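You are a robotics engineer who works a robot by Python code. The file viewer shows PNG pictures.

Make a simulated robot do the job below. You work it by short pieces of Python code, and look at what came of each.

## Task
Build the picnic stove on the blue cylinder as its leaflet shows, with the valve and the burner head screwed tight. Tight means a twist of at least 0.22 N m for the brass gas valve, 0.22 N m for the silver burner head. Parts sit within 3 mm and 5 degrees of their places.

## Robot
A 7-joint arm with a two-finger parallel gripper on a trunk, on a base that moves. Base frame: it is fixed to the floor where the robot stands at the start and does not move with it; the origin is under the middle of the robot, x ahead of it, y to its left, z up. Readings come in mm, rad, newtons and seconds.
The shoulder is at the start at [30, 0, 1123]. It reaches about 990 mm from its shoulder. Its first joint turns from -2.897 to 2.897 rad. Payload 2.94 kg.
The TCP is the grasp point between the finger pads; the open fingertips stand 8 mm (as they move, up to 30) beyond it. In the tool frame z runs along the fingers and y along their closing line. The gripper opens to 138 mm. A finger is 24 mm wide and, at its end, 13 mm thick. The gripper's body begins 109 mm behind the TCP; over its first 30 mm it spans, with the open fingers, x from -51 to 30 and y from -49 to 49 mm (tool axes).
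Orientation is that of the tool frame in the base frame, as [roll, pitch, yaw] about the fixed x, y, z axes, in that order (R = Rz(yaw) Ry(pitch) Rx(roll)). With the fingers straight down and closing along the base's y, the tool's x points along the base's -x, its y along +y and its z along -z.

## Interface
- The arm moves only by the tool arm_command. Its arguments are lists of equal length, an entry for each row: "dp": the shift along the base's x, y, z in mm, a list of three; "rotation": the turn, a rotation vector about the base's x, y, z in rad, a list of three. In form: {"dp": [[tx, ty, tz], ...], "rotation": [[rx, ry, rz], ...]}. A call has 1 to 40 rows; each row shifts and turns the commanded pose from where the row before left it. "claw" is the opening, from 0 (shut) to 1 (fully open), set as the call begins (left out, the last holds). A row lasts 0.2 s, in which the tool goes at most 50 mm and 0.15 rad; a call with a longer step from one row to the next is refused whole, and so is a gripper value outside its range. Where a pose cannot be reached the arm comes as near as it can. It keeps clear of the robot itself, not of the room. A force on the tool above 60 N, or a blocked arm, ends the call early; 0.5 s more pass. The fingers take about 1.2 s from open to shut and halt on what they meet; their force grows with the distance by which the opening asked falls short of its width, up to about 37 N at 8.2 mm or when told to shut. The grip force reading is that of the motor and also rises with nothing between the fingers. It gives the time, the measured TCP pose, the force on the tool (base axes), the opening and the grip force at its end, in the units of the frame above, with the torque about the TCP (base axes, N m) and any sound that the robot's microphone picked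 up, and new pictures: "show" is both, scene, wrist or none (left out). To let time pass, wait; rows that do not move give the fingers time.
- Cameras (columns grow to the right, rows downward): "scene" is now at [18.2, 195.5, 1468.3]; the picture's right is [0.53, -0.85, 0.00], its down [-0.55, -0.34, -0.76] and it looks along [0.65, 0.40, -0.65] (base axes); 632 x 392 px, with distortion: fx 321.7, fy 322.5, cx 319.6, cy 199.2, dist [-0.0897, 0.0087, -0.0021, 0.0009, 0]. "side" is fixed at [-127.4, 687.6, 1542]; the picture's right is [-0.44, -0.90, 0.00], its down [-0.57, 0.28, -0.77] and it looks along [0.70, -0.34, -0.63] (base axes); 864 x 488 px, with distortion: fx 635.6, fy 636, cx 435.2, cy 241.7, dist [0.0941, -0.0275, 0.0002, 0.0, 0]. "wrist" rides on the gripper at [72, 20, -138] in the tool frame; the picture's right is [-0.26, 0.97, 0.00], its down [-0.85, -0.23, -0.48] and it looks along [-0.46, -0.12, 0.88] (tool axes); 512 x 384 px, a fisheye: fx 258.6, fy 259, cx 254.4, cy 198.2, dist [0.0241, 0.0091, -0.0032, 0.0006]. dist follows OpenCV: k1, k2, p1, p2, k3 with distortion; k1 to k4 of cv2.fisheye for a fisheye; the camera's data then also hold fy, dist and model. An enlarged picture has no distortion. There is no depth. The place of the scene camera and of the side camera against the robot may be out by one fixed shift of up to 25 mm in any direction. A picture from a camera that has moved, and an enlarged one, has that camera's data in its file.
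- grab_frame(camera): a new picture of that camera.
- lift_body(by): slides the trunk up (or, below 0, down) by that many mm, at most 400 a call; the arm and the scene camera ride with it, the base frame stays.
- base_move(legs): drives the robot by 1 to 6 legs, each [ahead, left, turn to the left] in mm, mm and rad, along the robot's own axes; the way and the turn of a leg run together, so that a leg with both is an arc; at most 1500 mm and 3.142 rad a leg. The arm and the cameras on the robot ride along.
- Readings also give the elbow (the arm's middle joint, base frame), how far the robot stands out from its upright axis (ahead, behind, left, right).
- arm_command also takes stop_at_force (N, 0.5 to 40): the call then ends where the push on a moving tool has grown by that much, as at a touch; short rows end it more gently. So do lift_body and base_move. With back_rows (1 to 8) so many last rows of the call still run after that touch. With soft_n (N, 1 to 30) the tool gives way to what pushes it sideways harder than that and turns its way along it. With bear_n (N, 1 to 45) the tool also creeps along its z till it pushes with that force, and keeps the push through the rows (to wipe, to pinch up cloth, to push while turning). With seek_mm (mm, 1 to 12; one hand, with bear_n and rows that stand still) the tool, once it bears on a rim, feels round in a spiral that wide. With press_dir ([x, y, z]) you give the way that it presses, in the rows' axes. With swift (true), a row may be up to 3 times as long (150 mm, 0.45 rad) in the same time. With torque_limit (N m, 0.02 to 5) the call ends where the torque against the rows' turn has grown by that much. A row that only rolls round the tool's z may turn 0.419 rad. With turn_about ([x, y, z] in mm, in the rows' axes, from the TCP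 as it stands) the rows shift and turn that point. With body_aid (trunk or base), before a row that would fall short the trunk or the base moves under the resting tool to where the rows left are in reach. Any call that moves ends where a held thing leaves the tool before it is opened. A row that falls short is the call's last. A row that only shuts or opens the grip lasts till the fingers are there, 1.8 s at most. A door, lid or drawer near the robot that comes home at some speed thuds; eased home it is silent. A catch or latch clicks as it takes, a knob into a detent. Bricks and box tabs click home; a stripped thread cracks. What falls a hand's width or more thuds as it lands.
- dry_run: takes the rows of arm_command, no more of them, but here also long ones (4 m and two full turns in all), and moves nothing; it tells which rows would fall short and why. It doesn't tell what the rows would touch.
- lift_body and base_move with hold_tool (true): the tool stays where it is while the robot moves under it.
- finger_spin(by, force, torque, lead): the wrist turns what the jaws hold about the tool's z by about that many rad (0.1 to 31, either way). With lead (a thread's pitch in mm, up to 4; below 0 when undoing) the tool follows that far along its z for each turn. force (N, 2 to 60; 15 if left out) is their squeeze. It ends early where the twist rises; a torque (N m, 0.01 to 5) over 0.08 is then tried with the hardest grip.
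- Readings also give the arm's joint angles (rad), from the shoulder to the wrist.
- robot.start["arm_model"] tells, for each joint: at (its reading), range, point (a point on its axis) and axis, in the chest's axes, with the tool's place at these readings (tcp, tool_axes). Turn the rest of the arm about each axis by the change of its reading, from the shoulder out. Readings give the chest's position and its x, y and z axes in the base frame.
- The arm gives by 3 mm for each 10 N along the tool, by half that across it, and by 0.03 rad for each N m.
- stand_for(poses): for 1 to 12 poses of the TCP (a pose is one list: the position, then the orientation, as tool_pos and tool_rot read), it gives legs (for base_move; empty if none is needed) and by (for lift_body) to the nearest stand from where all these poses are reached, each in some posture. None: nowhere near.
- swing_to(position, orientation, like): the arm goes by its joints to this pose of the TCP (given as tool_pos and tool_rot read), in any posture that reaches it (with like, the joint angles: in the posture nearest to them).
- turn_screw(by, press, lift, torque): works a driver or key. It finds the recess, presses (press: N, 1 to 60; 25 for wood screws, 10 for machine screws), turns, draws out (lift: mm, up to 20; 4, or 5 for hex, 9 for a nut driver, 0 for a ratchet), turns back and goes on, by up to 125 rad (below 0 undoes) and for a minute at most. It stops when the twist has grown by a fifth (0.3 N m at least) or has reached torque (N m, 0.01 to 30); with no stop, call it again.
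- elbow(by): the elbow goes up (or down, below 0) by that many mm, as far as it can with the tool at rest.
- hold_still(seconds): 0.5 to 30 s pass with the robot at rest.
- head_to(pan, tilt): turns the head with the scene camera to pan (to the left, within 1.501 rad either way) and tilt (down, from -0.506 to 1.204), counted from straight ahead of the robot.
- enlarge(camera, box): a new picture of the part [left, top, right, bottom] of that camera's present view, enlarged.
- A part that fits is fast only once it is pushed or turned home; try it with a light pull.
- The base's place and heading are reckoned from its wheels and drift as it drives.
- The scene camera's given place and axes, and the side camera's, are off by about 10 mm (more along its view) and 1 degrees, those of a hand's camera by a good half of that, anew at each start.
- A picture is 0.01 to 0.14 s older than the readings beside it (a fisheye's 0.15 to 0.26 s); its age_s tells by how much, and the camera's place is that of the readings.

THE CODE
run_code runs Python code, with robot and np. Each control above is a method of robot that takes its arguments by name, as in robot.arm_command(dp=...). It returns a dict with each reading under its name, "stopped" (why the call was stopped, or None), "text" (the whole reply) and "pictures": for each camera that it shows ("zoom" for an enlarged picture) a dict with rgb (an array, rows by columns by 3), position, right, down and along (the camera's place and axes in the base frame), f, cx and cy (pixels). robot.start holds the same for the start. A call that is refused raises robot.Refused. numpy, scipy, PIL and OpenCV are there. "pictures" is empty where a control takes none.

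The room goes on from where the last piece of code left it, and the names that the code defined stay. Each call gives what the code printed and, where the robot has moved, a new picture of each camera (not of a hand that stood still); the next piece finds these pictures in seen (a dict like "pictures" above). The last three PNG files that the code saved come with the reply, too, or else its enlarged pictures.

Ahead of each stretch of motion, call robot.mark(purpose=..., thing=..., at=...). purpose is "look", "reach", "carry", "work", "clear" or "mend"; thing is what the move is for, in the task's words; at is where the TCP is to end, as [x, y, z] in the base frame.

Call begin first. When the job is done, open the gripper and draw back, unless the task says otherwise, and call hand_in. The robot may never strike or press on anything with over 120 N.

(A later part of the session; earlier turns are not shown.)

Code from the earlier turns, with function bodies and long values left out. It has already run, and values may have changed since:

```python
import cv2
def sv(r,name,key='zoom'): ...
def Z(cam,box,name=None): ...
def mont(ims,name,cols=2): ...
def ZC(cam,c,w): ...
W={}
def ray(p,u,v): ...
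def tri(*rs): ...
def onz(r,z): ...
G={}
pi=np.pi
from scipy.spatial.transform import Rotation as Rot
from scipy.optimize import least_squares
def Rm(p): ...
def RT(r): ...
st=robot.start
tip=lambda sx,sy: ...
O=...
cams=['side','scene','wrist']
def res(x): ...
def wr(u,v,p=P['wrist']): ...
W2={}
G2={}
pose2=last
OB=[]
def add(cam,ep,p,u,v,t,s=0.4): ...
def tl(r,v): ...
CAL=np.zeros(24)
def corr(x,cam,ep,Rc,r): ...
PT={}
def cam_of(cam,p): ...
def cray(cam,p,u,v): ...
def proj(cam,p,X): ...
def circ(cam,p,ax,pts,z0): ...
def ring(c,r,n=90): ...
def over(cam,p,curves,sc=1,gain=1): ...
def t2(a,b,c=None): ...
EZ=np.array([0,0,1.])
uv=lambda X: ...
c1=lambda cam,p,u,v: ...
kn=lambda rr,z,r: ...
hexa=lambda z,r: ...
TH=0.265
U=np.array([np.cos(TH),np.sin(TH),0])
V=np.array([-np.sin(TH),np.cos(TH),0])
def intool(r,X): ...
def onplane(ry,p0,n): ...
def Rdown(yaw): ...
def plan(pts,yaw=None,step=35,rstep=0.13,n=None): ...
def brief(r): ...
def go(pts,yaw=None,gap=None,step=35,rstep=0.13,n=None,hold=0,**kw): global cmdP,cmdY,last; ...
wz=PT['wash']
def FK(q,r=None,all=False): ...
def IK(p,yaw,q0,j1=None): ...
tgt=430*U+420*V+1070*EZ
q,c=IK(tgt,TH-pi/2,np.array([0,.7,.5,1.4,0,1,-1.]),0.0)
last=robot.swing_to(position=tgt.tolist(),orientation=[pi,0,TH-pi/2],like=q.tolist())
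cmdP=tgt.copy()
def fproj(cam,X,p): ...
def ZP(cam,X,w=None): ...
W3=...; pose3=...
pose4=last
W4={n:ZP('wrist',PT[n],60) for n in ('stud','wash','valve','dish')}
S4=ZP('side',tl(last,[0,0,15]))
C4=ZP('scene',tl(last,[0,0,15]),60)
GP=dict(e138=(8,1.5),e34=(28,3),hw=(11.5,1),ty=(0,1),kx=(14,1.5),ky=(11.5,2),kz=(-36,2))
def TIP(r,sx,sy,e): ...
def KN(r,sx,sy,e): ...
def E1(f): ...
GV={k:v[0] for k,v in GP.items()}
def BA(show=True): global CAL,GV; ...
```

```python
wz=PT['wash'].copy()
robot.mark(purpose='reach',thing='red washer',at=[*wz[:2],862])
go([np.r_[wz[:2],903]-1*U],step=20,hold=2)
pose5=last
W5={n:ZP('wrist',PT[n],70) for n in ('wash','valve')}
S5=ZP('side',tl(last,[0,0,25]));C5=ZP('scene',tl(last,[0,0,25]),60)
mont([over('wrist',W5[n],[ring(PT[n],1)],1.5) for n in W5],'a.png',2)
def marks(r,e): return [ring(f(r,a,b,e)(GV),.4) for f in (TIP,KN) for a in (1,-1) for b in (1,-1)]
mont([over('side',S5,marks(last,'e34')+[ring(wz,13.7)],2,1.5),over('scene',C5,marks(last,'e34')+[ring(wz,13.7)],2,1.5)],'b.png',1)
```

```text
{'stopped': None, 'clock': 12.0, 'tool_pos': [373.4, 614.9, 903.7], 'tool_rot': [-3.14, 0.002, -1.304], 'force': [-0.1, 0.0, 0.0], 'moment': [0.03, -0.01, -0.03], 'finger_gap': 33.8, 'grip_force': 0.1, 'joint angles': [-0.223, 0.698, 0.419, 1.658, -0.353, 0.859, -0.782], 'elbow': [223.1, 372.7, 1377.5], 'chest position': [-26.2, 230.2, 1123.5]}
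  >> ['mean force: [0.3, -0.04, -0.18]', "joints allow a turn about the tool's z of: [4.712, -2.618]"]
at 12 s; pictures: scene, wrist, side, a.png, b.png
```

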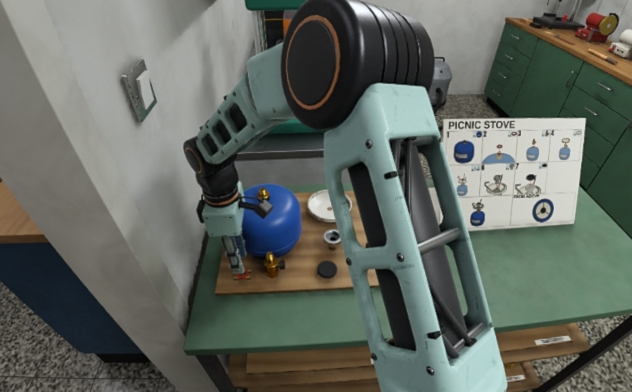

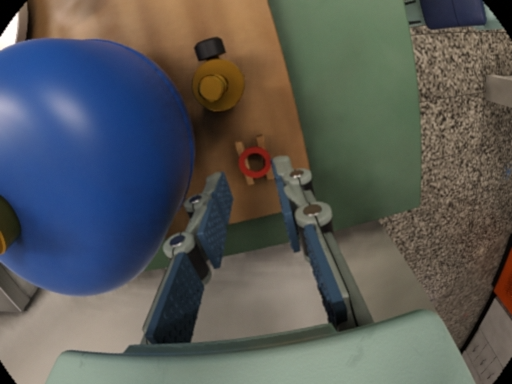

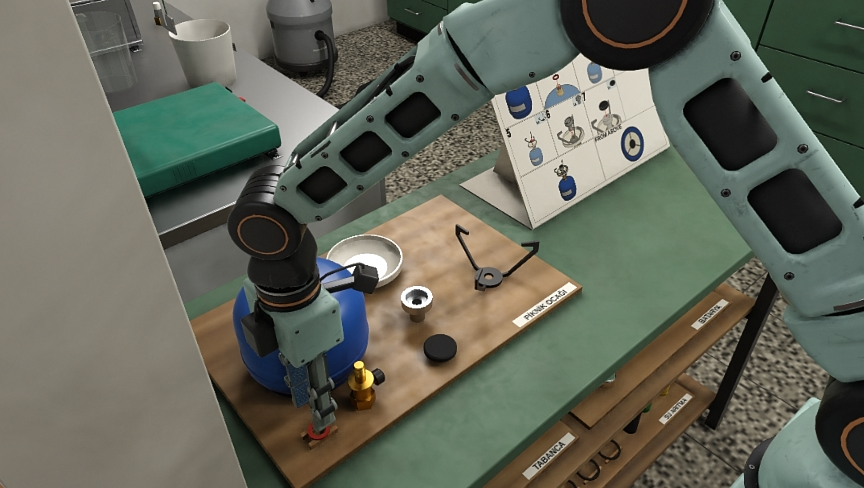

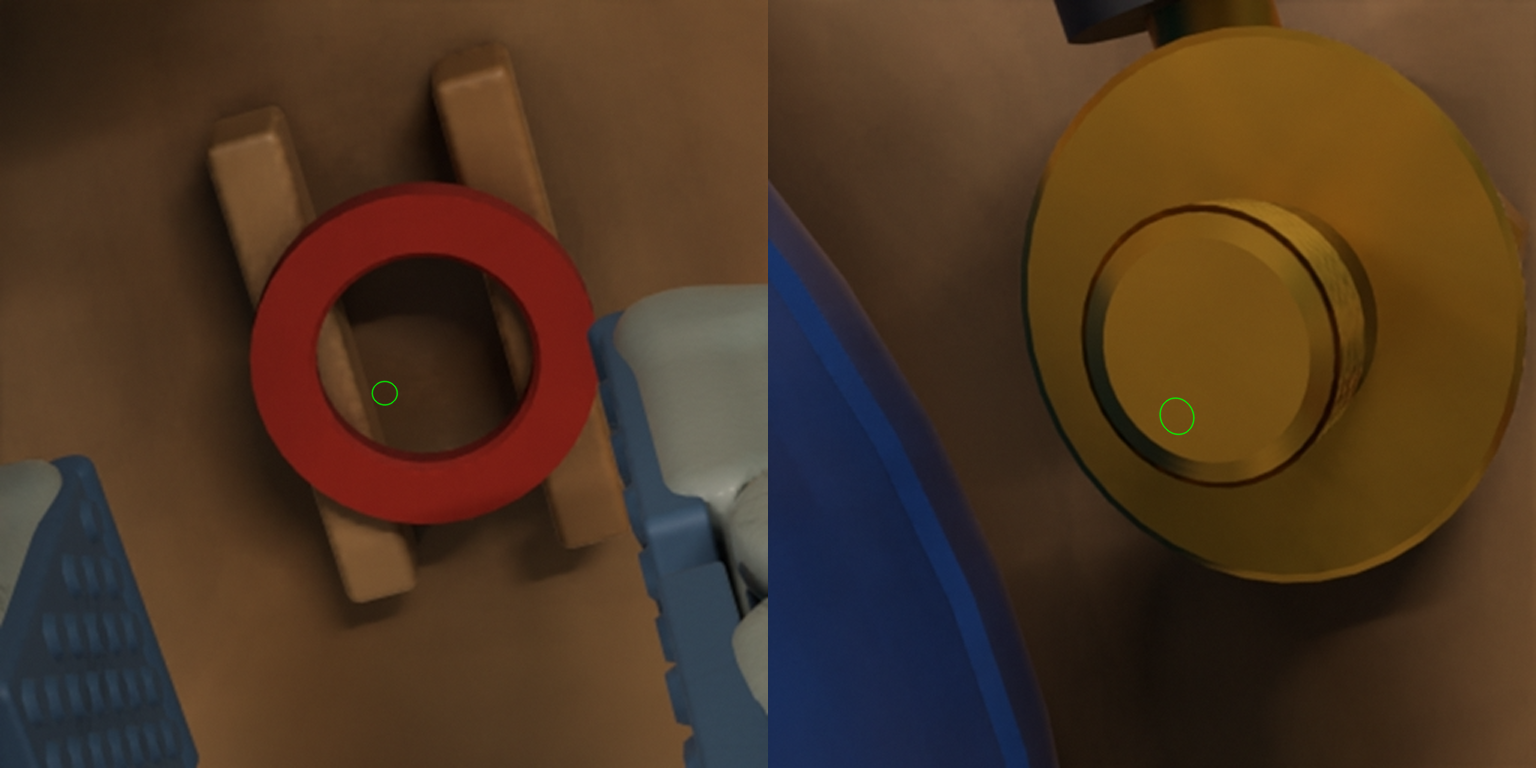

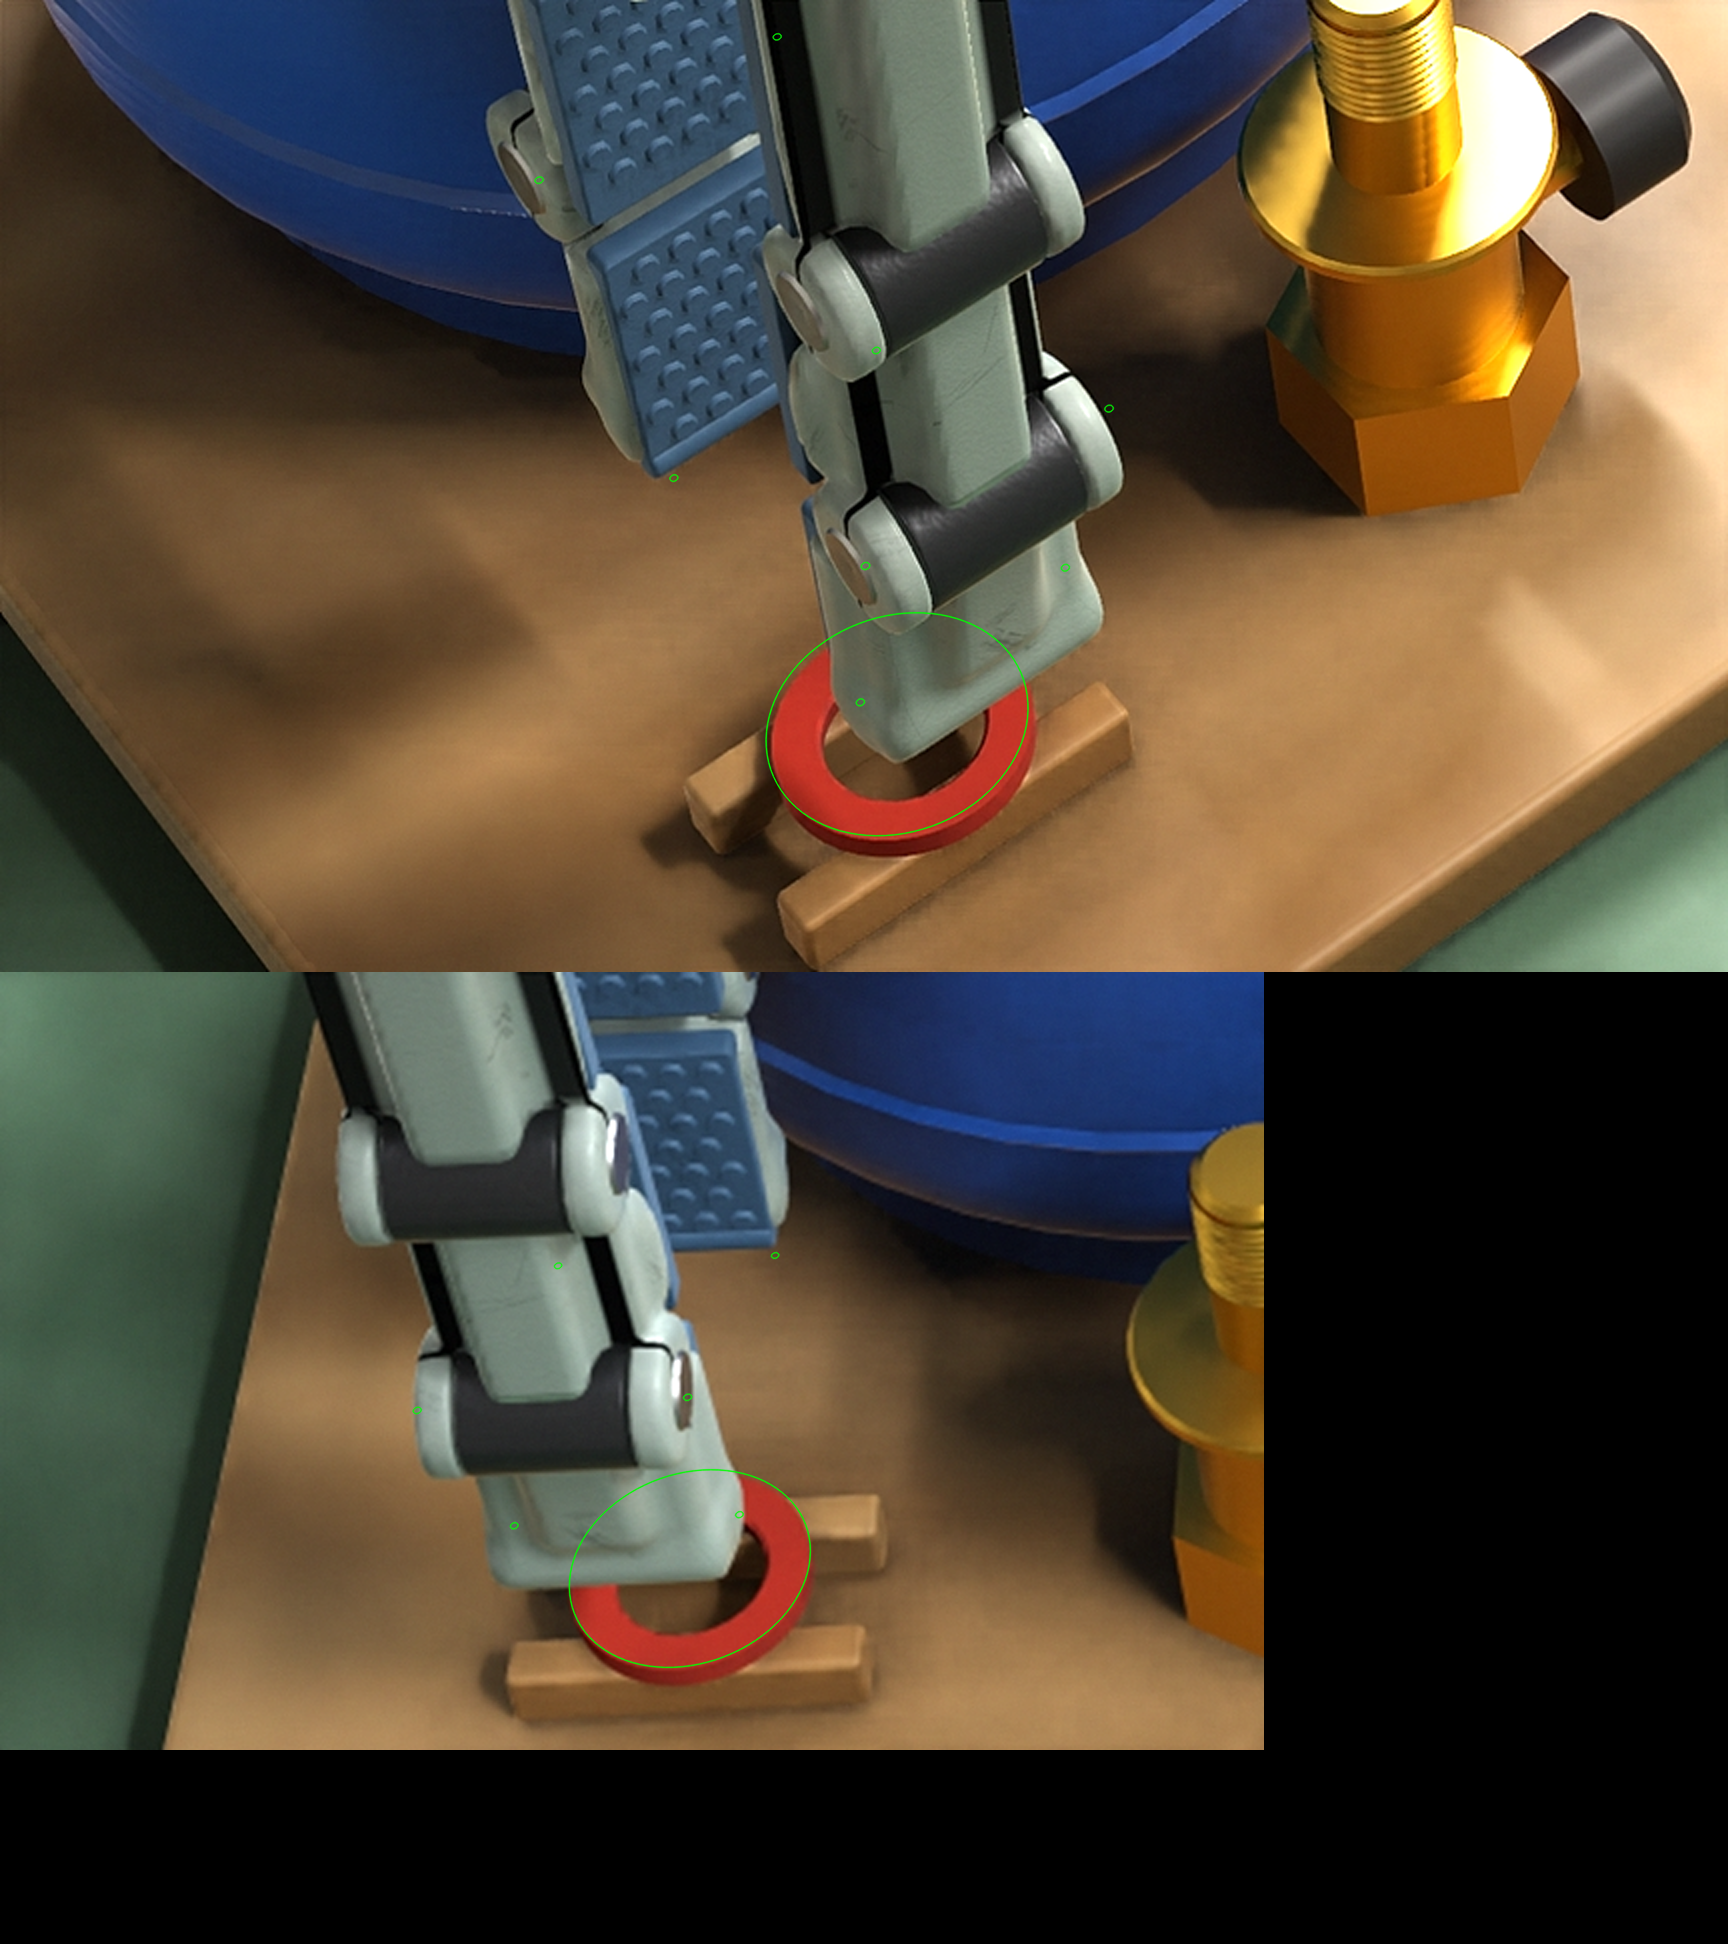

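```python
POS={1:st,2:pose2,3:pose3,4:pose4,5:pose5}
B=[] # cam, pose id, Rc, ray, target, sigma
def ad(cam,pid,p,u,v,t,s=0.3): B.append((cam,pid,Rm(p),ray(p,u,v),t,s))
for o in OB[:31]: B.append((o[0],1 if o[0]=='side' else o[1],o[2],o[3],o[4],o[5]*.6))
def Tp(a,b,e): return ('tip',a,b,e)
def Kn(a,b,e): return ('kn',a,b,e)
for (c,p,u,v,_),(a,b) in zip(O,[(1,-1),(-1,-1),(1,1),(1,1),(-1,1),(1,-1),(1,1),(-1,1),(1,-1),(-1,-1)]): ad(c,1,p,u,v,Tp(a,b,'e138'),0.7)
for c,p,u,v in [('side',G['s1'],477,243),('scene',G['c1'],247,171),('wrist',G['w1'],386,202)]: ad(c,1,p,u,v,Kn(1,1,'e138'),0.3)
for c,p,u,v in [('side',G['s2'],566,198),('scene',G['c2'],316,216),('wrist',G['w2'],114,261)]: ad(c,1,p,u,v,Kn(1,-1,'e138'),0.3)
ad('side',2,G2['s'],473,393,Tp(1,-1,'e138'),.8);ad('side',2,G2['s'],303,265,Tp(-1,-1,'e138'),.8)
ad('scene',2,G2['c1'],327,352,Tp(1,-1,'e138'),.8);ad('scene',2,G2['c2'],196,348,Tp(1,1,'e138'),.8);ad('scene',2,G2['c2'],286,223,Tp(-1,1,'e138'),.8);ad('scene',2,G2['c1'],345,213,Kn(1,-1,'e138'),.4)
ad('side',4,S4,347,273,Tp(-1,-1,'e34'),.7);ad('side',4,S4,272,105,Kn(-1,-1,'e34'));ad('side',4,S4,448,304,Kn(-1,1,'e34'))
ad('scene',4,C4,396,178,Tp(1,-1,'e34'),.7);ad('scene',4,C4,339,238,Kn(1,1,'e34'))
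ad('wrist',4,W4['f1'],193,107,Tp(1,1,'e34'),.7);ad('wrist',4,W4['f1'],389,209,Kn(1,1,'e34'),.2);ad('wrist',4,W4['f2'],194,113,Tp(1,-1,'e34'),.7);ad('wrist',4,W4['f2'],270,323,Tp(-1,-1,'e34'),.7)
for n,u,v in [('stud',247,263),('wash',192,261),('valve',197,286),('dish',304,423)]: ad('wrist',4,W4[n],u,v,n,0.2 if n!='dish' else .5)
ad('wrist',4,W4['dish'],449,307,'burn',0.6)
for n,u,v in [('stud',250,231),('wash',226,233),('valve',224,243),('dish',271,279),('burn',246,273),('cap',228,258)]: ad('wrist',3,W3[n],u,v,n,1.)
ad('side',5,S5,328,238,Tp(-1,-1,'e34'),.7);ad('side',5,S5,260,89,Kn(-1,-1,'e34'));ad('side',5,S5,423.5,283,Kn(-1,1,'e34'))
ad('scene',5,C5,387,136,Tp(1,-1,'e34'),.7);ad('scene',5,C5,343,210,Kn(1,1,'e34'))
ad('wrist',5,W5['wash'],423.5/1.5,357/1.5,'wash',.15);ad('wrist',5,W5['valve'],(1206-768)/1.5,349/1.5,'valve',.15)
PE={k:np.zeros(6) for k in POS}
def toolpt(t,g,gap):
    if t[0]=='tip': return np.array([t[1]*g['hw'],t[2]*(gap/2+g['ty']),g[t[3]]])
    if t[0]=='kn': return np.array([t[1]*g['kx'],t[2]*(gap/2+g['ky']),g[t[3]]+g['kz']])
def BA(show=True):
    global CAL,GV
    names=sorted({o[4] for o in B if isinstance(o[4],str)}); gk=list(GP); pk=list(POS); n0=24+len(gk); n1=n0+3*len(names)
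    TR={k:(np.array(r['tool_pos'],float),RT(r)) for k,r in POS.items()}
    ci=np.array([cams.index(o[0]) for o in B]);pi_=np.array([pk.index(o[1]) for o in B]);RC=np.array([o[2] for o in B]);Oo=np.array([o[3][0] for o in B]);Dd=np.array([o[3][1] for o in B]);Sg=np.array([o[5] for o in B])
    Dc=np.einsum('nji,nj->ni',RC,Dd); e1=np.array([o[1]==1 or o[0]=='side' for o in B]); TT=np.array([TR[k][0] for k in pk])
    def res(x):
        g=dict(zip(gk,x[24:n0])); pe=x[n1:].reshape(-1,6); PR=Rot.from_rotvec(pe[:,3:]).as_matrix(); cc=x[:18].reshape(3,6); CR=Rot.from_rotvec(cc[:,3:]).as_matrix()
        o=Oo+np.einsum('nij,nj->ni',RC,cc[ci,:3])+(ci<2)[:,None]*x[18:21]; d=np.einsum('nij,njk,nk->ni',RC,CR[ci],Dc)
        w=ci==2
        o[w]=TT[pi_[w]]+pe[pi_[w],:3]+np.einsum('nij,nj->ni',PR[pi_[w]],o[w]-TT[pi_[w]]); d[w]=np.einsum('nij,nj->ni',PR[pi_[w]],d[w])
        Q=Rot.from_rotvec([0,0,x[23]]).as_matrix(); sh=np.array([x[21],x[22],0]); o[e1]=o[e1]@Q.T+sh; d[e1]=d[e1]@Q.T
        d/=np.linalg.norm(d,axis=1)[:,None]
        X=np.zeros_like(o)
        for k,b in enumerate(B):
            if isinstance(b[4],str): X[k]=x[n0+3*names.index(b[4]):][:3]
            else:
                X[k]=TT[pi_[k]]+pe[pi_[k],:3]+PR[pi_[k]]@TR[b[1]][1]@toolpt(b[4],g,POS[b[1]]['finger_gap'])
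                if b[1]==1: X[k]=Q@X[k]+sh
        W_=X-o; r=(W_-d*(W_*d).sum(1)[:,None])/Sg[:,None]
        return np.r_[r.ravel(),x[:18]/([7,7,14,.015,.015,.015]*2+[4,4,7,.009,.009,.009]),x[18:21]/13,x[21:24]/[6,6,.012],[(g[k]-GP[k][0])/GP[k][1] for k in gk],(pe/[1.5,1.5,1.5,.004,.004,.004]).ravel()]
    x0=np.r_[CAL,[GV.get(k,GP[k][0]) for k in gk],np.concatenate([PT[n] if n in PT else tri(*[o[3] for o in B if o[4]==n])[0] for n in names]),np.concatenate([PE.get(k,np.zeros(6)) for k in pk])]
    s=least_squares(res,x0,x_scale='jac',max_nfev=10); CAL=s.x[:24]; GV=dict(zip(gk,s.x[24:n0])); sd=np.sqrt(np.diag(np.linalg.inv(s.jac.T@s.jac)))
    for j,k in enumerate(pk): PE[k]=s.x[n1+6*j:][:6]
    for j,n in enumerate(names):
        PT[n]=s.x[n0+3*j:][:3]
        if show: print(n,PT[n].round(1),sd[n0+3*j:][:3].round(1))
    if show:
        print(s.cost);print(CAL.reshape(4,6));print({k:round(float(v),1) for k,v in GV.items()})
        for k in pk: print('pose',k,PE[k])
        print([(k,o[0],o[1],o[4],(s.fun[3*k:3*k+3]*o[5]).round(1).tolist()) for k,o in enumerate(B) if np.linalg.norm(s.fun[3*k:3*k+3])>1.8])
BA()
def true_pose(r,pe): return np.array(r['tool_pos'])+pe[:3],Rot.from_rotvec(pe[3:]).as_matrix()@RT(r)
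T,R=true_pose(pose5,PE[5]);print(R.T@(PT['wash']-T),PT['wash']-T)
```

```text
burn [505.1 421.2 869.4] [1.2 1.  1.9]
cap [426.5 420.4 842.2] [1.1 1.  1.9]
dish [643.6 454.1 829.6] [1.7 1.2 2.2]
stud [503.8 589.7 994.1] [1.1 0.9 1.7]
sup [533.7 282.4 832.6] [1.6 1.4 2.2]
valve [397.7 548.1 899. ] [0.9 0.8 1.7]
wash [373.6 615.2 838. ] [0.9 0.9 1.8]
109.7053509717851
[[-5.077   3.2417  8.6343 -0.0003 -0.0119  0.0065]
 [ 8.9135 -0.5759 -8.3435 -0.0002  0.0124  0.006 ]
 [ 1.9652 -1.4571 -4.2993 -0.0026  0.0009  0.0076]
 [ 0.7595 -7.3379 -6.4609  1.4138 -4.4221  0.0065]]
{'e138': 7.2, 'e34': 31.2, 'hw': 12.1, 'ty': 0.7, 'kx': 13.5, 'ky': 13.7, 'kz': -37.0}
pose 1 [-0.1482 -1.0697  0.0537 -0.0021  0.0013  0.0016]
pose 2 [-1.2564 -0.4255  0.7616 -0.0024  0.0033  0.0016]
pose 3 [-0.6267  0.8194 -0.4447  0.0037  0.002  -0.0053]
pose 4 [ 0.1767 -0.6867  0.6262 -0.0097  0.0074 -0.0018]
pose 5 [ 1.8427  1.4593 -0.9105  0.0035 -0.0049  0.0037]
[(0, 'side', 1, 'wash', [0.4, 0.1, 0.3]), (21, 'scene', 2, 'cap', [-0.3, -0.4, -0.3]), (23, 'scene', 2, 'stud', [0.4, 0.1, 0.5]), (43, 'wrist', 1, ('kn', 1, 1, 'e138'), [-0.8, 0.2, -0.3]), (46, 'wrist', 1, ('kn', 1, -1, 'e138'), [-1.1, -1.0, 0.4]), (54, 'side', 4, ('kn', -1, -1, 'e34'), [-0.7, -0.6, -0.7]), (59, 'wrist', 4, ('kn', 1, 1, 'e34'), [-0.1, 0.6, 0.3]), (62, 'wrist', 4, 'stud', [-0.3, -0.2, -0.4]), (64, 'wrist', 4, 'valve', [0.0, -0.7, -0.0]), (65, 'wrist', 4, 'dish', [1.1, 0.5, 0.9]), (77, 'scene', 5, ('kn', 1, 1, 'e34'), [-0.1, 0.8, 0.3]), (79, 'wrist', 5, 'valve', [-0.1, 0.5, 0.0])]
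[ 0.9385  2.4094 64.7503] [ -1.6922  -1.1661 -64.7693]
at 12 s; pictures: none, as the robot has not moved
```

```python
import inspect
GP.update(ky138=(12,2),kz138=(-36,2),k0=(0,.01),k1=(0,.01),k2=(0,.02))
def toolpt(t,g,gap):
    if t[0]=='tip': return np.array([t[1]*g['hw'],t[2]*(gap/2+g['ty']),g[t[3]]])
    sfx='138' if t[3]=='e138' else ''
    if t[0]=='kn': return np.array([t[1]*g['kx'],t[2]*(gap/2+g['ky'+sfx]),g[t[3]]+g['kz'+sfx]])
def fsc(Dc,ci,g):
    k=np.array([g['k0'],g['k1'],g['k2']])[ci]; rho=np.hypot(Dc[:,0],Dc[:,1]); th=np.arctan2(rho,Dc[:,2])
    th=np.where(ci==2,th*(1+k),np.arctan(np.tan(th)*(1+k)))
    return np.c_[Dc[:,:2]/rho[:,None]*np.sin(th)[:,None],np.cos(th)]
PSIG=[1.5,1.5,1.5,.003,.003,.003]
def BA(show=True):
    global CAL,GV
    names=sorted({o[4] for o in B if isinstance(o[4],str)}); gk=list(GP); pk=list(POS); n0=24+len(gk); n1=n0+3*len(names)
    TR={k:(np.array(r['tool_pos'],float),RT(r)) for k,r in POS.items()}
    ci=np.array([cams.index(o[0]) for o in B]);pi_=np.array([pk.index(o[1]) for o in B]);RC=np.array([o[2] for o in B]);Oo=np.array([o[3][0] for o in B]);Dd=np.array([o[3][1] for o in B]);Sg=np.array([o[5] for o in B])
    Dc=np.einsum('nji,nj->ni',RC,Dd); e1=np.array([o[1]==1 or o[0]=='side' for o in B]); TT=np.array([TR[k][0] for k in pk])
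    def res(x):
        g=dict(zip(gk,x[24:n0])); pe=x[n1:].reshape(-1,6); PR=Rot.from_rotvec(pe[:,3:]).as_matrix(); cc=x[:18].reshape(3,6); CR=Rot.from_rotvec(cc[:,3:]).as_matrix()
        o=Oo+np.einsum('nij,nj->ni',RC,cc[ci,:3])+(ci<2)[:,None]*x[18:21]; d=np.einsum('nij,njk,nk->ni',RC,CR[ci],fsc(Dc,ci,g))
        w=ci==2
        o[w]=TT[pi_[w]]+pe[pi_[w],:3]+np.einsum('nij,nj->ni',PR[pi_[w]],o[w]-TT[pi_[w]]); d[w]=np.einsum('nij,nj->ni',PR[pi_[w]],d[w])
        Q=Rot.from_rotvec([0,0,x[23]]).as_matrix(); sh=np.array([x[21],x[22],0]); o[e1]=o[e1]@Q.T+sh; d[e1]=d[e1]@Q.T
        d/=np.linalg.norm(d,axis=1)[:,None]
        X=np.zeros_like(o)
        for k,b in enumerate(B):
            if isinstance(b[4],str): X[k]=x[n0+3*names.index(b[4]):][:3]
            else:
                X[k]=TT[pi_[k]]+pe[pi_[k],:3]+PR[pi_[k]]@TR[b[1]][1]@toolpt(b[4],g,POS[b[1]]['finger_gap'])
                if b[1]==1: X[k]=Q@X[k]+sh
        W_=X-o; r=(W_-d*(W_*d).sum(1)[:,None])/Sg[:,None]
        return np.r_[r.ravel(),x[:18]/([7,7,14,.015,.015,.015]*2+[4,4,7,.009,.009,.009]),x[18:21]/13,x[21:24]/[6,6,.012],[(g[k]-GP[k][0])/GP[k][1] for k in gk],(pe/PSIG).ravel()]
    x0=np.r_[CAL,[GV.get(k,GP[k][0]) for k in gk],np.concatenate([PT[n] if n in PT else tri(*[o[3] for o in B if o[4]==n])[0] for n in names]),np.concatenate([PE.get(k,np.zeros(6)) for k in pk])]
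    s=least_squares(res,x0,x_scale='jac',max_nfev=10); CAL=s.x[:24]; GV=dict(zip(gk,s.x[24:n0])); sd=np.sqrt(np.diag(np.linalg.inv(s.jac.T@s.jac)))
    for j,k in enumerate(pk): PE[k]=s.x[n1+6*j:][:6]
    for j,n in enumerate(names):
        PT[n]=s.x[n0+3*j:][:3]
        if show: print(n,PT[n].round(1),sd[n0+3*j:][:3].round(1))
    if show:
        print(s.cost);print(CAL.reshape(4,6));print({k:round(float(v),3) for k,v in GV.items()})
        for k in pk: print('pose',k,PE[k])
        print([(k,o[0],o[1],o[4],(s.fun[3*k:3*k+3]*o[5]).round(1).tolist()) for k,o in enumerate(B) if np.linalg.norm(s.fun[3*k:3*k+3])>1.8])
BA()
T,R=true_pose(pose5,PE[5]);print(R.T@(PT['wash']-T),PT['wash']-T)
# wrist pictures of pose 4 may be stale: give them their own pose
POS[44]=pose4
for k,b in enumerate(B):
    if b[0]=='wrist' and b[1]==4: B[k]=(b[0],44)+b[2:]
BA()
T,R=true_pose(pose5,PE[5]);print(R.T@(PT['wash']-T),PT['wash']-T)
for r_,p in ((st,W['wash']),(pose2,W2['wash']),(pose3,W3['wash']),(pose4,W4['wash']),(pose5,W5['wash'])): print(intool(r_,p['position']),Rot.from_matrix(RT(r_).T@Rm(p)).as_rotvec(),p['age_s'])
```

```text
burn [505.4 421.5 869.8] [1.3 1.1 1.9]
cap [426.6 420.8 842.5] [1.1 1.1 1.9]
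dish [645.2 454.5 829.7] [2.  1.2 2.2]
stud [502.9 590.  995.3] [1.2 0.9 1.7]
sup [534.9 282.  832.1] [1.8 1.6 2.4]
valve [397.3 548.6 899.8] [0.9 0.8 1.7]
wash [373.1 615.6 839. ] [0.9 0.9 1.8]
102.65537228200459
[[ -1.8191   2.4962  13.1254   0.0022  -0.0143   0.0074]
 [  7.8879  -0.105   -4.0935   0.0037   0.0138   0.0054]
 [  1.9174  -1.604   -2.2995  -0.0031   0.002    0.0069]
 [  2.0164  -6.6958 -10.1667   0.9132  -3.6533   0.0058]]
{'e138': 7.152, 'e34': 30.919, 'hw': 12.046, 'ty': 0.247, 'kx': 13.476, 'ky': 13.933, 'kz': -36.258, 'ky138': 12.783, 'kz138': -36.959, 'k0': 0.01, 'k1': 0.013, 'k2': 0.007}
pose 1 [-0.5341 -0.8632 -0.713  -0.0047 -0.0002 -0.0009]
pose 2 [-0.2683 -1.4099 -0.7224 -0.0008  0.0036  0.0019]
pose 3 [-0.7482  1.3147 -0.2181  0.0029  0.0014 -0.0036]
pose 4 [-0.2259 -0.6533  1.7172 -0.0068  0.006  -0.0003]
pose 5 [ 1.7482  1.7005  0.0715  0.0039 -0.0025  0.002 ]
[(6, 'side', 1, 'valve', [0.1, 0.4, 0.0]), (21, 'scene', 2, 'cap', [-0.3, -0.4, -0.3]), (23, 'scene', 2, 'stud', [0.4, -0.0, 0.5]), (43, 'wrist', 1, ('kn', 1, 1, 'e138'), [-0.5, -0.2, -0.3]), (46, 'wrist', 1, ('kn', 1, -1, 'e138'), [-0.9, -0.9, 0.3]), (54, 'side', 4, ('kn', -1, -1, 'e34'), [-0.6, -0.5, -0.5]), (55, 'side', 4, ('kn', -1, 1, 'e34'), [-0.1, -0.5, -0.0]), (59, 'wrist', 4, ('kn', 1, 1, 'e34'), [-0.3, 0.4, 0.2]), (62, 'wrist', 4, 'stud', [-0.2, -0.2, -0.3]), (64, 'wrist', 4, 'valve', [-0.0, -0.7, -0.1]), (65, 'wrist', 4, 'dish', [1.0, 0.8, 0.7]), (72, 'wrist', 3, 'cap', [-1.3, 1.2, -0.5]), (77, 'scene', 5, ('kn', 1, 1, 'e34'), [-0.0, 0.7, 0.3]), (79, 'wrist', 5, 'valve', [-0.1, 0.4, 0.0])]
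[ 0.7963  2.5436 64.7462] [ -2.0129  -1.0352 -64.7615]
burn [505.7 421.4 868.3] [1.3 1.1 1.9]
cap [426.7 420.7 841.3] [1.1 1.  1.9]
dish [645.9 454.3 827.3] [2.  1.2 2.2]
stud [503.6 590.1 993.5] [1.2 0.8 1.7]
sup [535.4 281.8 830.3] [1.8 1.6 2.4]
valve [397.2 548.4 898.9] [0.8 0.8 1.7]
wash [373.3 615.6 837.7] [0.8 0.8 1.8]
66.94279727634614
[[-1.7594  2.8934 10.0062 -0.0002 -0.0131  0.0053]
 [ 6.6161 -0.1835 -5.6764 -0.0002  0.0153  0.005 ]
 [ 2.2609 -1.458  -2.7834 -0.0028 -0.0007  0.0065]
 [ 3.7242 -6.4733 -8.8365  0.3842 -2.6618  0.0048]]
{'e138': 6.972, 'e34': 31.896, 'hw': 11.996, 'ty': 0.173, 'kx': 13.257, 'ky': 13.851, 'kz': -36.217, 'ky138': 12.785, 'kz138': -36.888, 'k0': 0.005, 'k1': 0.011, 'k2': 0.004}
pose 1 [-0.3641 -0.5625 -0.0565 -0.0042  0.0005  0.0002]
pose 2 [-0.0746 -0.4434 -0.1596 -0.0002  0.0054  0.0022]
pose 3 [-1.0818  1.03   -0.9003  0.0028  0.0025 -0.004 ]
pose 4 [ 1.0126  0.4251  1.1671  0.0003 -0.0005 -0.0005]
pose 5 [ 1.7867  1.6259 -0.1804  0.0003 -0.0012 -0.0008]
pose 44 [-1.3294 -1.9891  0.2474 -0.0002  0.0007  0.0033]
[(46, 'wrist', 1, ('kn', 1, -1, 'e138'), [-0.8, -0.8, 0.3]), (64, 'wrist', 44, 'valve', [0.2, -0.3, 0.0]), (72, 'wrist', 3, 'cap', [-1.2, 1.3, -0.5]), (77, 'scene', 5, ('kn', 1, 1, 'e34'), [-0.2, 0.8, 0.2]), (79, 'wrist', 5, 'valve', [-0.2, 0.3, -0.0])]
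[ 0.5427  2.2588 65.8071] [ -1.8888  -0.9431 -65.8142]
[  70.5117   19.7142 -137.392 ] [-0.3454 -0.4531  1.7942] 0.223
[  71.4793   20.4974 -137.5165] [-0.3487 -0.4562  1.793 ] 0.234
[  72.7954   17.8795 -138.5367] [-0.3476 -0.4547  1.7952] 0.216
[  73.6185   19.3479 -138.3921] [-0.3459 -0.4539  1.7954] 0.222
[  73.2451   19.0444 -138.5773] [-0.3465 -0.4522  1.7955] 0.226
at 12 s; pictures: none, as the robot has not moved
```

```python
def cray(cam,p,u,v):
    i=cams.index(cam);x=CAL;Rc=Rm(p);o,d=ray(p,u,v)
    o=o+Rc@x[6*i:6*i+3]+(x[18:21] if i<2 else 0); d=Rc@Rot.from_rotvec(x[6*i+3:6*i+6]).as_matrix()@fsc((Rc.T@d)[None],np.array([i]),GV)[0]
    if cam=='side':
        Q=Rot.from_rotvec([0,0,x[23]]).as_matrix(); o=Q@o+[x[21],x[22],0]; d=Q@d
    return o,d/np.linalg.norm(d)
def proj(cam,p,X):
    o,Rc=cam_of(cam,p); q=(np.atleast_2d(X)-o)@np.linalg.inv(Rc).T
    q=fsc(q,np.full(len(q),cams.index(cam)),{k:1/(1+GV[k])-1 for k in('k0','k1','k2')})
    return np.c_[p['cx']+p['f']*q[:,0]/q[:,2],p['cy']+p['f']*q[:,1]/q[:,2]]
c=onz(cray('wrist',W5['wash'],423.5/1.5,357/1.5),837.9);print(c)
for q in [(209,152),(350,598),(510,62),(620,535),(438,85),(566,545)]:
    print(uv(onz(cray('wrist',W5['wash'],q[0]/1.5,q[1]/1.5),834.9)-c))
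print(circ('wrist',W5['wash'],c,np.array([(250,360),(596,355),(425,524),(425,194)])/1.5,838),circ('wrist',W5['wash'],c,np.array([(314,358),(533,356),(424,462),(424,253)])/1.5,838))
r=robot.grab_frame(camera='wrist');print(r.keys(),r['text'],r['pictures']['wrist']['position'],W5['wash']['position'],W5['valve']['position'])
```

```text
[371.3795 613.9826 837.9   ]
[ 11.8 -19.6  -3. ]
[12.  20.1 -3. ]
[-12.4 -20.1  -3. ]
[-11.3  20.6  -3. ]
[ -6.7 -19.9  -3. ]
[-6.7 20.3 -3. ]
(array([839.5,  13.7]), np.float64(0.1)) (array([838.5,   8.7]), np.float64(0.0))
dict_keys(['stopped', 'text', 'taken', 'pictures']) taken [ 374.2  538.9 1042.1] [ 374.2  538.9 1042.1] [ 374.2  538.9 1042.1]
at 12 s; pictures: none, as the robot has not moved
```

```python
go([cmdP+[-1.9,-0.95,-20],cmdP+[-1.9,-0.95,-39]],step=10,hold=2,stop_at_force=6)
def look3(X,name='a.png',ww=90,gain=1.3,curves=[]):
    global LW,LS,LC
    LW=ZP('wrist',X,ww);LS=ZP('side',X);LC=ZP('scene',X,60)
    ims=[over('wrist',LW,curves,1.5,gain),over('side',LS,curves,2,gain)[102:870,480:1248],over('scene',LC,curves,2,gain)[5:773,248:1016]]
    mont(ims,name,3)
look3(tl(last,[0,0,26]))
```

```text
{'stopped': None, 'clock': 14.2, 'tool_pos': [371.2, 614.4, 865.0], 'tool_rot': [-3.14, 0.002, -1.304], 'force': [0.3, 0.1, -0.3], 'moment': [-0.03, -0.03, -0.03], 'finger_gap': 33.8, 'grip_force': 0.1, 'joint angles': [-0.244, 0.761, 0.391, 1.677, -0.382, 0.777, -0.757], 'elbow': [227.8, 382.0, 1360.4], 'chest position': [-26.2, 230.2, 1123.5]}
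  >> ['mean force: [0.35, 0.06, 0.02]', "joints allow a turn about the tool's z of: [4.712, -2.618]"]
at 14 s; pictures: scene, wrist, side
```

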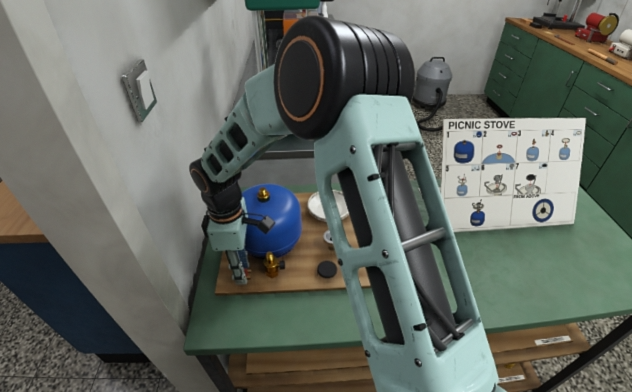

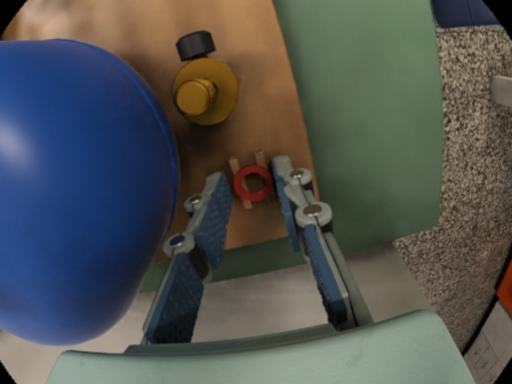

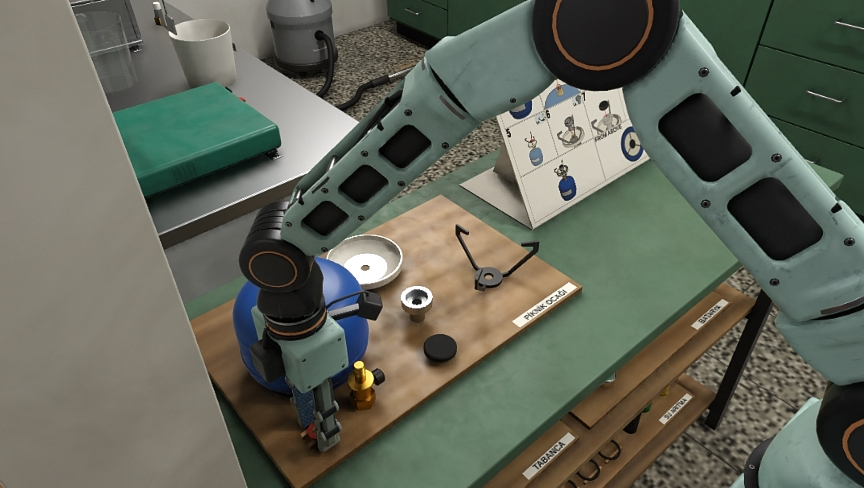

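View /workdir/runs/start0/a.png

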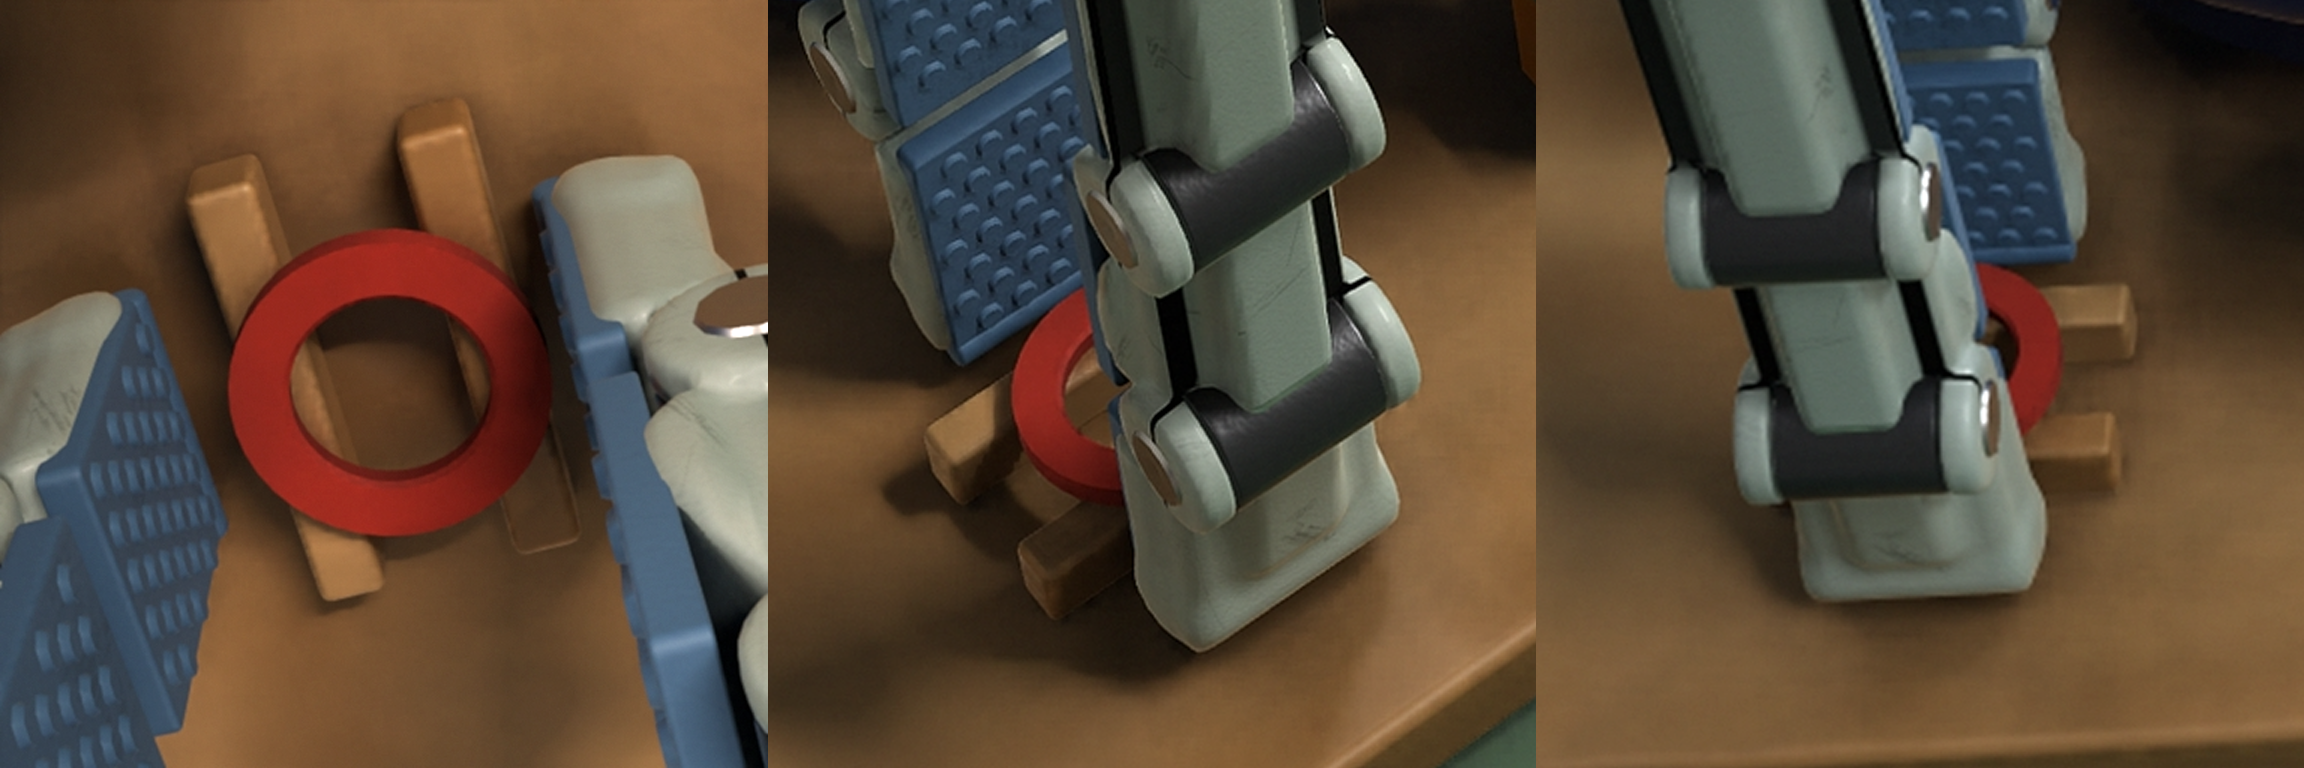

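```python
POS[6]=pose6=last
def sS(x,y): return (x-768+480-.5)/2,(y+102-.5)/2
def sC(x,y): return (x-1536+248-.5)/2,(y+5-.5)/2
ad('side',6,LS,*sS(960,364),Tp(-1,-1,'e34'),.7);ad('side',6,LS,*sS(833,80),Kn(-1,-1,'e34'));ad('side',6,LS,*sS(1154,468),Kn(-1,1,'e34'))
ad('scene',6,LC,*sC(2075,260),Tp(1,-1,'e34'),.7);ad('scene',6,LC,*sC(1993,416),Kn(1,1,'e34'))
ad('wrist',6,LW,390/1.5,391/1.5,'wash',.15)
BA();T,R=true_pose(last,PE[6]);print(R.T@(PT['wash']-T),intool(last,LW['position']))
```

```text
burn [504.8 421.5 868.9] [1.2 1.  1.8]
cap [425.9 420.8 842.1] [1.  0.9 1.8]
dish [644.5 454.3 828.1] [1.8 1.1 2.1]
stud [502.7 589.8 993.9] [1.1 0.7 1.6]
sup [534.3 282.2 831.1] [1.7 1.5 2.2]
valve [396.6 548.3 899.5] [0.7 0.7 1.6]
wash [372.7 615.3 838.4] [0.7 0.7 1.6]
69.80417538968884
[[-1.6059  2.7972 10.1361 -0.0005 -0.0126  0.0051]
 [ 6.5967 -0.13   -5.4692 -0.0006  0.0151  0.0052]
 [ 2.2443 -1.4464 -2.5964 -0.0026 -0.0006  0.0065]
 [ 3.8222 -6.4461 -8.8911  0.4508 -2.4178  0.005 ]]
{'e138': 6.989, 'e34': 31.803, 'hw': 12.024, 'ty': 0.128, 'kx': 13.303, 'ky': 13.773, 'kz': -36.226, 'ky138': 12.669, 'kz138': -36.89, 'k0': 0.004, 'k1': 0.01, 'k2': 0.004}
pose 1 [-0.3772 -0.5537 -0.1048 -0.0042  0.0008  0.0002]
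pose 2 [ 0.0457 -0.5456 -0.2122 -0.0005  0.0055  0.002 ]
pose 3 [-1.4017  1.0331 -0.8576  0.0028  0.0027 -0.004 ]
pose 4 [ 0.4177  0.1336  1.5177  0.0003 -0.0005 -0.0007]
pose 5 [ 1.1706  1.3472  0.3269  0.0006 -0.0015 -0.0007]
pose 44 [-1.8585 -2.1872  0.5222 -0.0003  0.0009  0.0031]
pose 6 [ 1.9518  0.858  -1.0738 -0.0002  0.0003  0.0004]
[(46, 'wrist', 1, ('kn', 1, -1, 'e138'), [-0.8, -0.8, 0.3]), (64, 'wrist', 44, 'valve', [0.2, -0.3, 0.0]), (72, 'wrist', 3, 'cap', [-1.2, 1.2, -0.5]), (77, 'scene', 5, ('kn', 1, 1, 'e34'), [-0.2, 0.7, 0.2]), (79, 'wrist', 5, 'valve', [-0.2, 0.3, -0.0])]
[-0.0888  0.4516 25.5329] [  73.1349   18.7052 -136.7765]
at 14 s; pictures: none, as the robot has not moved
```

```python
def grip(gap,rows=1):
    global last
    last=robot.arm_command(dp=[[0,0,0]]*rows,rotation=[[0,0,0]]*rows,claw=gap/138.2); brief(last); return last
W6=LW
grip(24.0,2)
def look3(X,name='a.png',ww=90,gain=1.3,curves=[],sc=60):
    global LW,LS,LC
    LW=ZP('wrist',X,ww);LS=ZP('side',X);LC=ZP('scene',X,sc)
    ims=[over('side',LS,curves,2,gain)[102:870,480:1248],over('scene',LC,curves,2,gain)[5:773,248:1016],over('wrist',LW,curves,1.5,gain)]
    mont(ims,name,2)
def sS(x,y): return (x+480-.5)/2,(y+102-.5)/2
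def sC(x,y): return (x-768+248-.5)/2,(y+5-.5)/2
def sW(x,y): return (x-.25)/1.5,(y-768-.25)/1.5
look3(tl(last,[0,0,26]))
CAMT=np.array([72.3,19.3,-137.9]);CAMR=Rot.from_rotvec([-0.3468,-0.454,1.7947]).as_matrix()
def campose(r,p):
    R=Rot.from_matrix(Rm(p)@CAMR.T); d=dict(r); d['tool_rot']=R.as_euler('xyz'); d['tool_pos']=np.array(p['position'])-R.apply(CAMT); return d
for k,r_,p in ((1,st,W['wash']),(2,pose2,W2['wash']),(3,pose3,W3['wash']),(4,pose4,W4['wash']),(44,pose4,W4['wash']),(5,pose5,W5['wash']),(6,pose6,W6)): POS[k]=campose(r_,p); print(k,POS[k]['tool_pos'],r_['tool_pos'])
BA()
```

```text
{'stopped': None, 'clock': 14.9, 'tool_pos': [371.0, 614.4, 865.0], 'tool_rot': [-3.14, 0.002, -1.304], 'force': [-0.9, 0.1, 0.5], 'moment': [0.03, 0.0, 0.01], 'finger_gap': 26.8, 'grip_force': 10.4, 'joint angles': [-0.244, 0.761, 0.391, 1.677, -0.382, 0.778, -0.757], 'elbow': [227.8, 382.0, 1360.4], 'chest position': [-26.3, 230.2, 1123.5]}
  >> ['mean force: [-0.3, 0.1, -0.09]', "joints allow a turn about the tool's z of: [4.712, -2.618]"]
1 [ 191.109   299.714  1221.3981] [189.5, 299.3, 1222.0]
2 [  79.0396  569.4458 1221.6141] [78.2, 568.0, 1221.8]
3 [ 306.3014  518.0175 1069.7959] [304.8, 518.0, 1069.1]
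4 [362.5072 610.8323 985.5467] [362.1, 612.2, 985.1]
44 [362.5072 610.8323 985.5467] [362.1, 612.2, 985.1]
5 [373.806  613.8479 904.2637] [373.4, 614.9, 903.7]
6 [371.9084 613.9731 863.9957] [371.2, 614.4, 865.0]
burn [502.6 422.7 872.8] [1.2 1.  1.8]
cap [424.9 421.8 845.9] [1.  0.9 1.8]
dish [639.7 455.3 833.4] [1.8 1.1 2. ]
stud [500.9 589.4 995.7] [1.1 0.7 1.6]
sup [531.1 285.2 836.5] [1.7 1.5 2.2]
valve [395.5 548.2 902.7] [0.7 0.7 1.6]
wash [372.2 614.2 841.8] [0.7 0.7 1.6]
36.51060431437102
[[ -3.5444   3.9554  12.0813   0.0008  -0.0092   0.0048]
 [  5.5624  -0.8657  -8.0305  -0.0014   0.0128   0.0042]
 [  2.5592  -1.0095  -2.6335  -0.0018  -0.0014   0.0055]
 [  6.3764  -7.4925 -10.2792   1.7366  -1.6771   0.0068]]
{'e138': 7.628, 'e34': 29.195, 'hw': 11.902, 'ty': 0.155, 'kx': 13.244, 'ky': 13.556, 'kz': -36.128, 'ky138': 13.078, 'kz138': -36.735, 'k0': 0.003, 'k1': 0.003, 'k2': 0.0}
pose 1 [ 0.0679 -0.3807 -0.1266 -0.0026 -0.0007  0.0012]
pose 2 [ 1.1952 -0.8103 -0.3702 -0.0011  0.0031  0.0021]
pose 3 [-1.3021  1.1219 -0.3673  0.0026  0.0023 -0.004 ]
pose 4 [ 0.0058  0.8805  0.0927  0.0001 -0.0002 -0.0005]
pose 5 [ 0.8249  1.3441 -0.4717  0.0015 -0.0006 -0.0006]
pose 44 [-2.3639 -2.589   1.5696 -0.0022 -0.0001  0.0014]
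pose 6 [ 1.4867  0.5325 -0.1896  0.0003 -0.0002 -0.0001]
[]
at 15 s; pictures: scene, wrist, side, a.png
```

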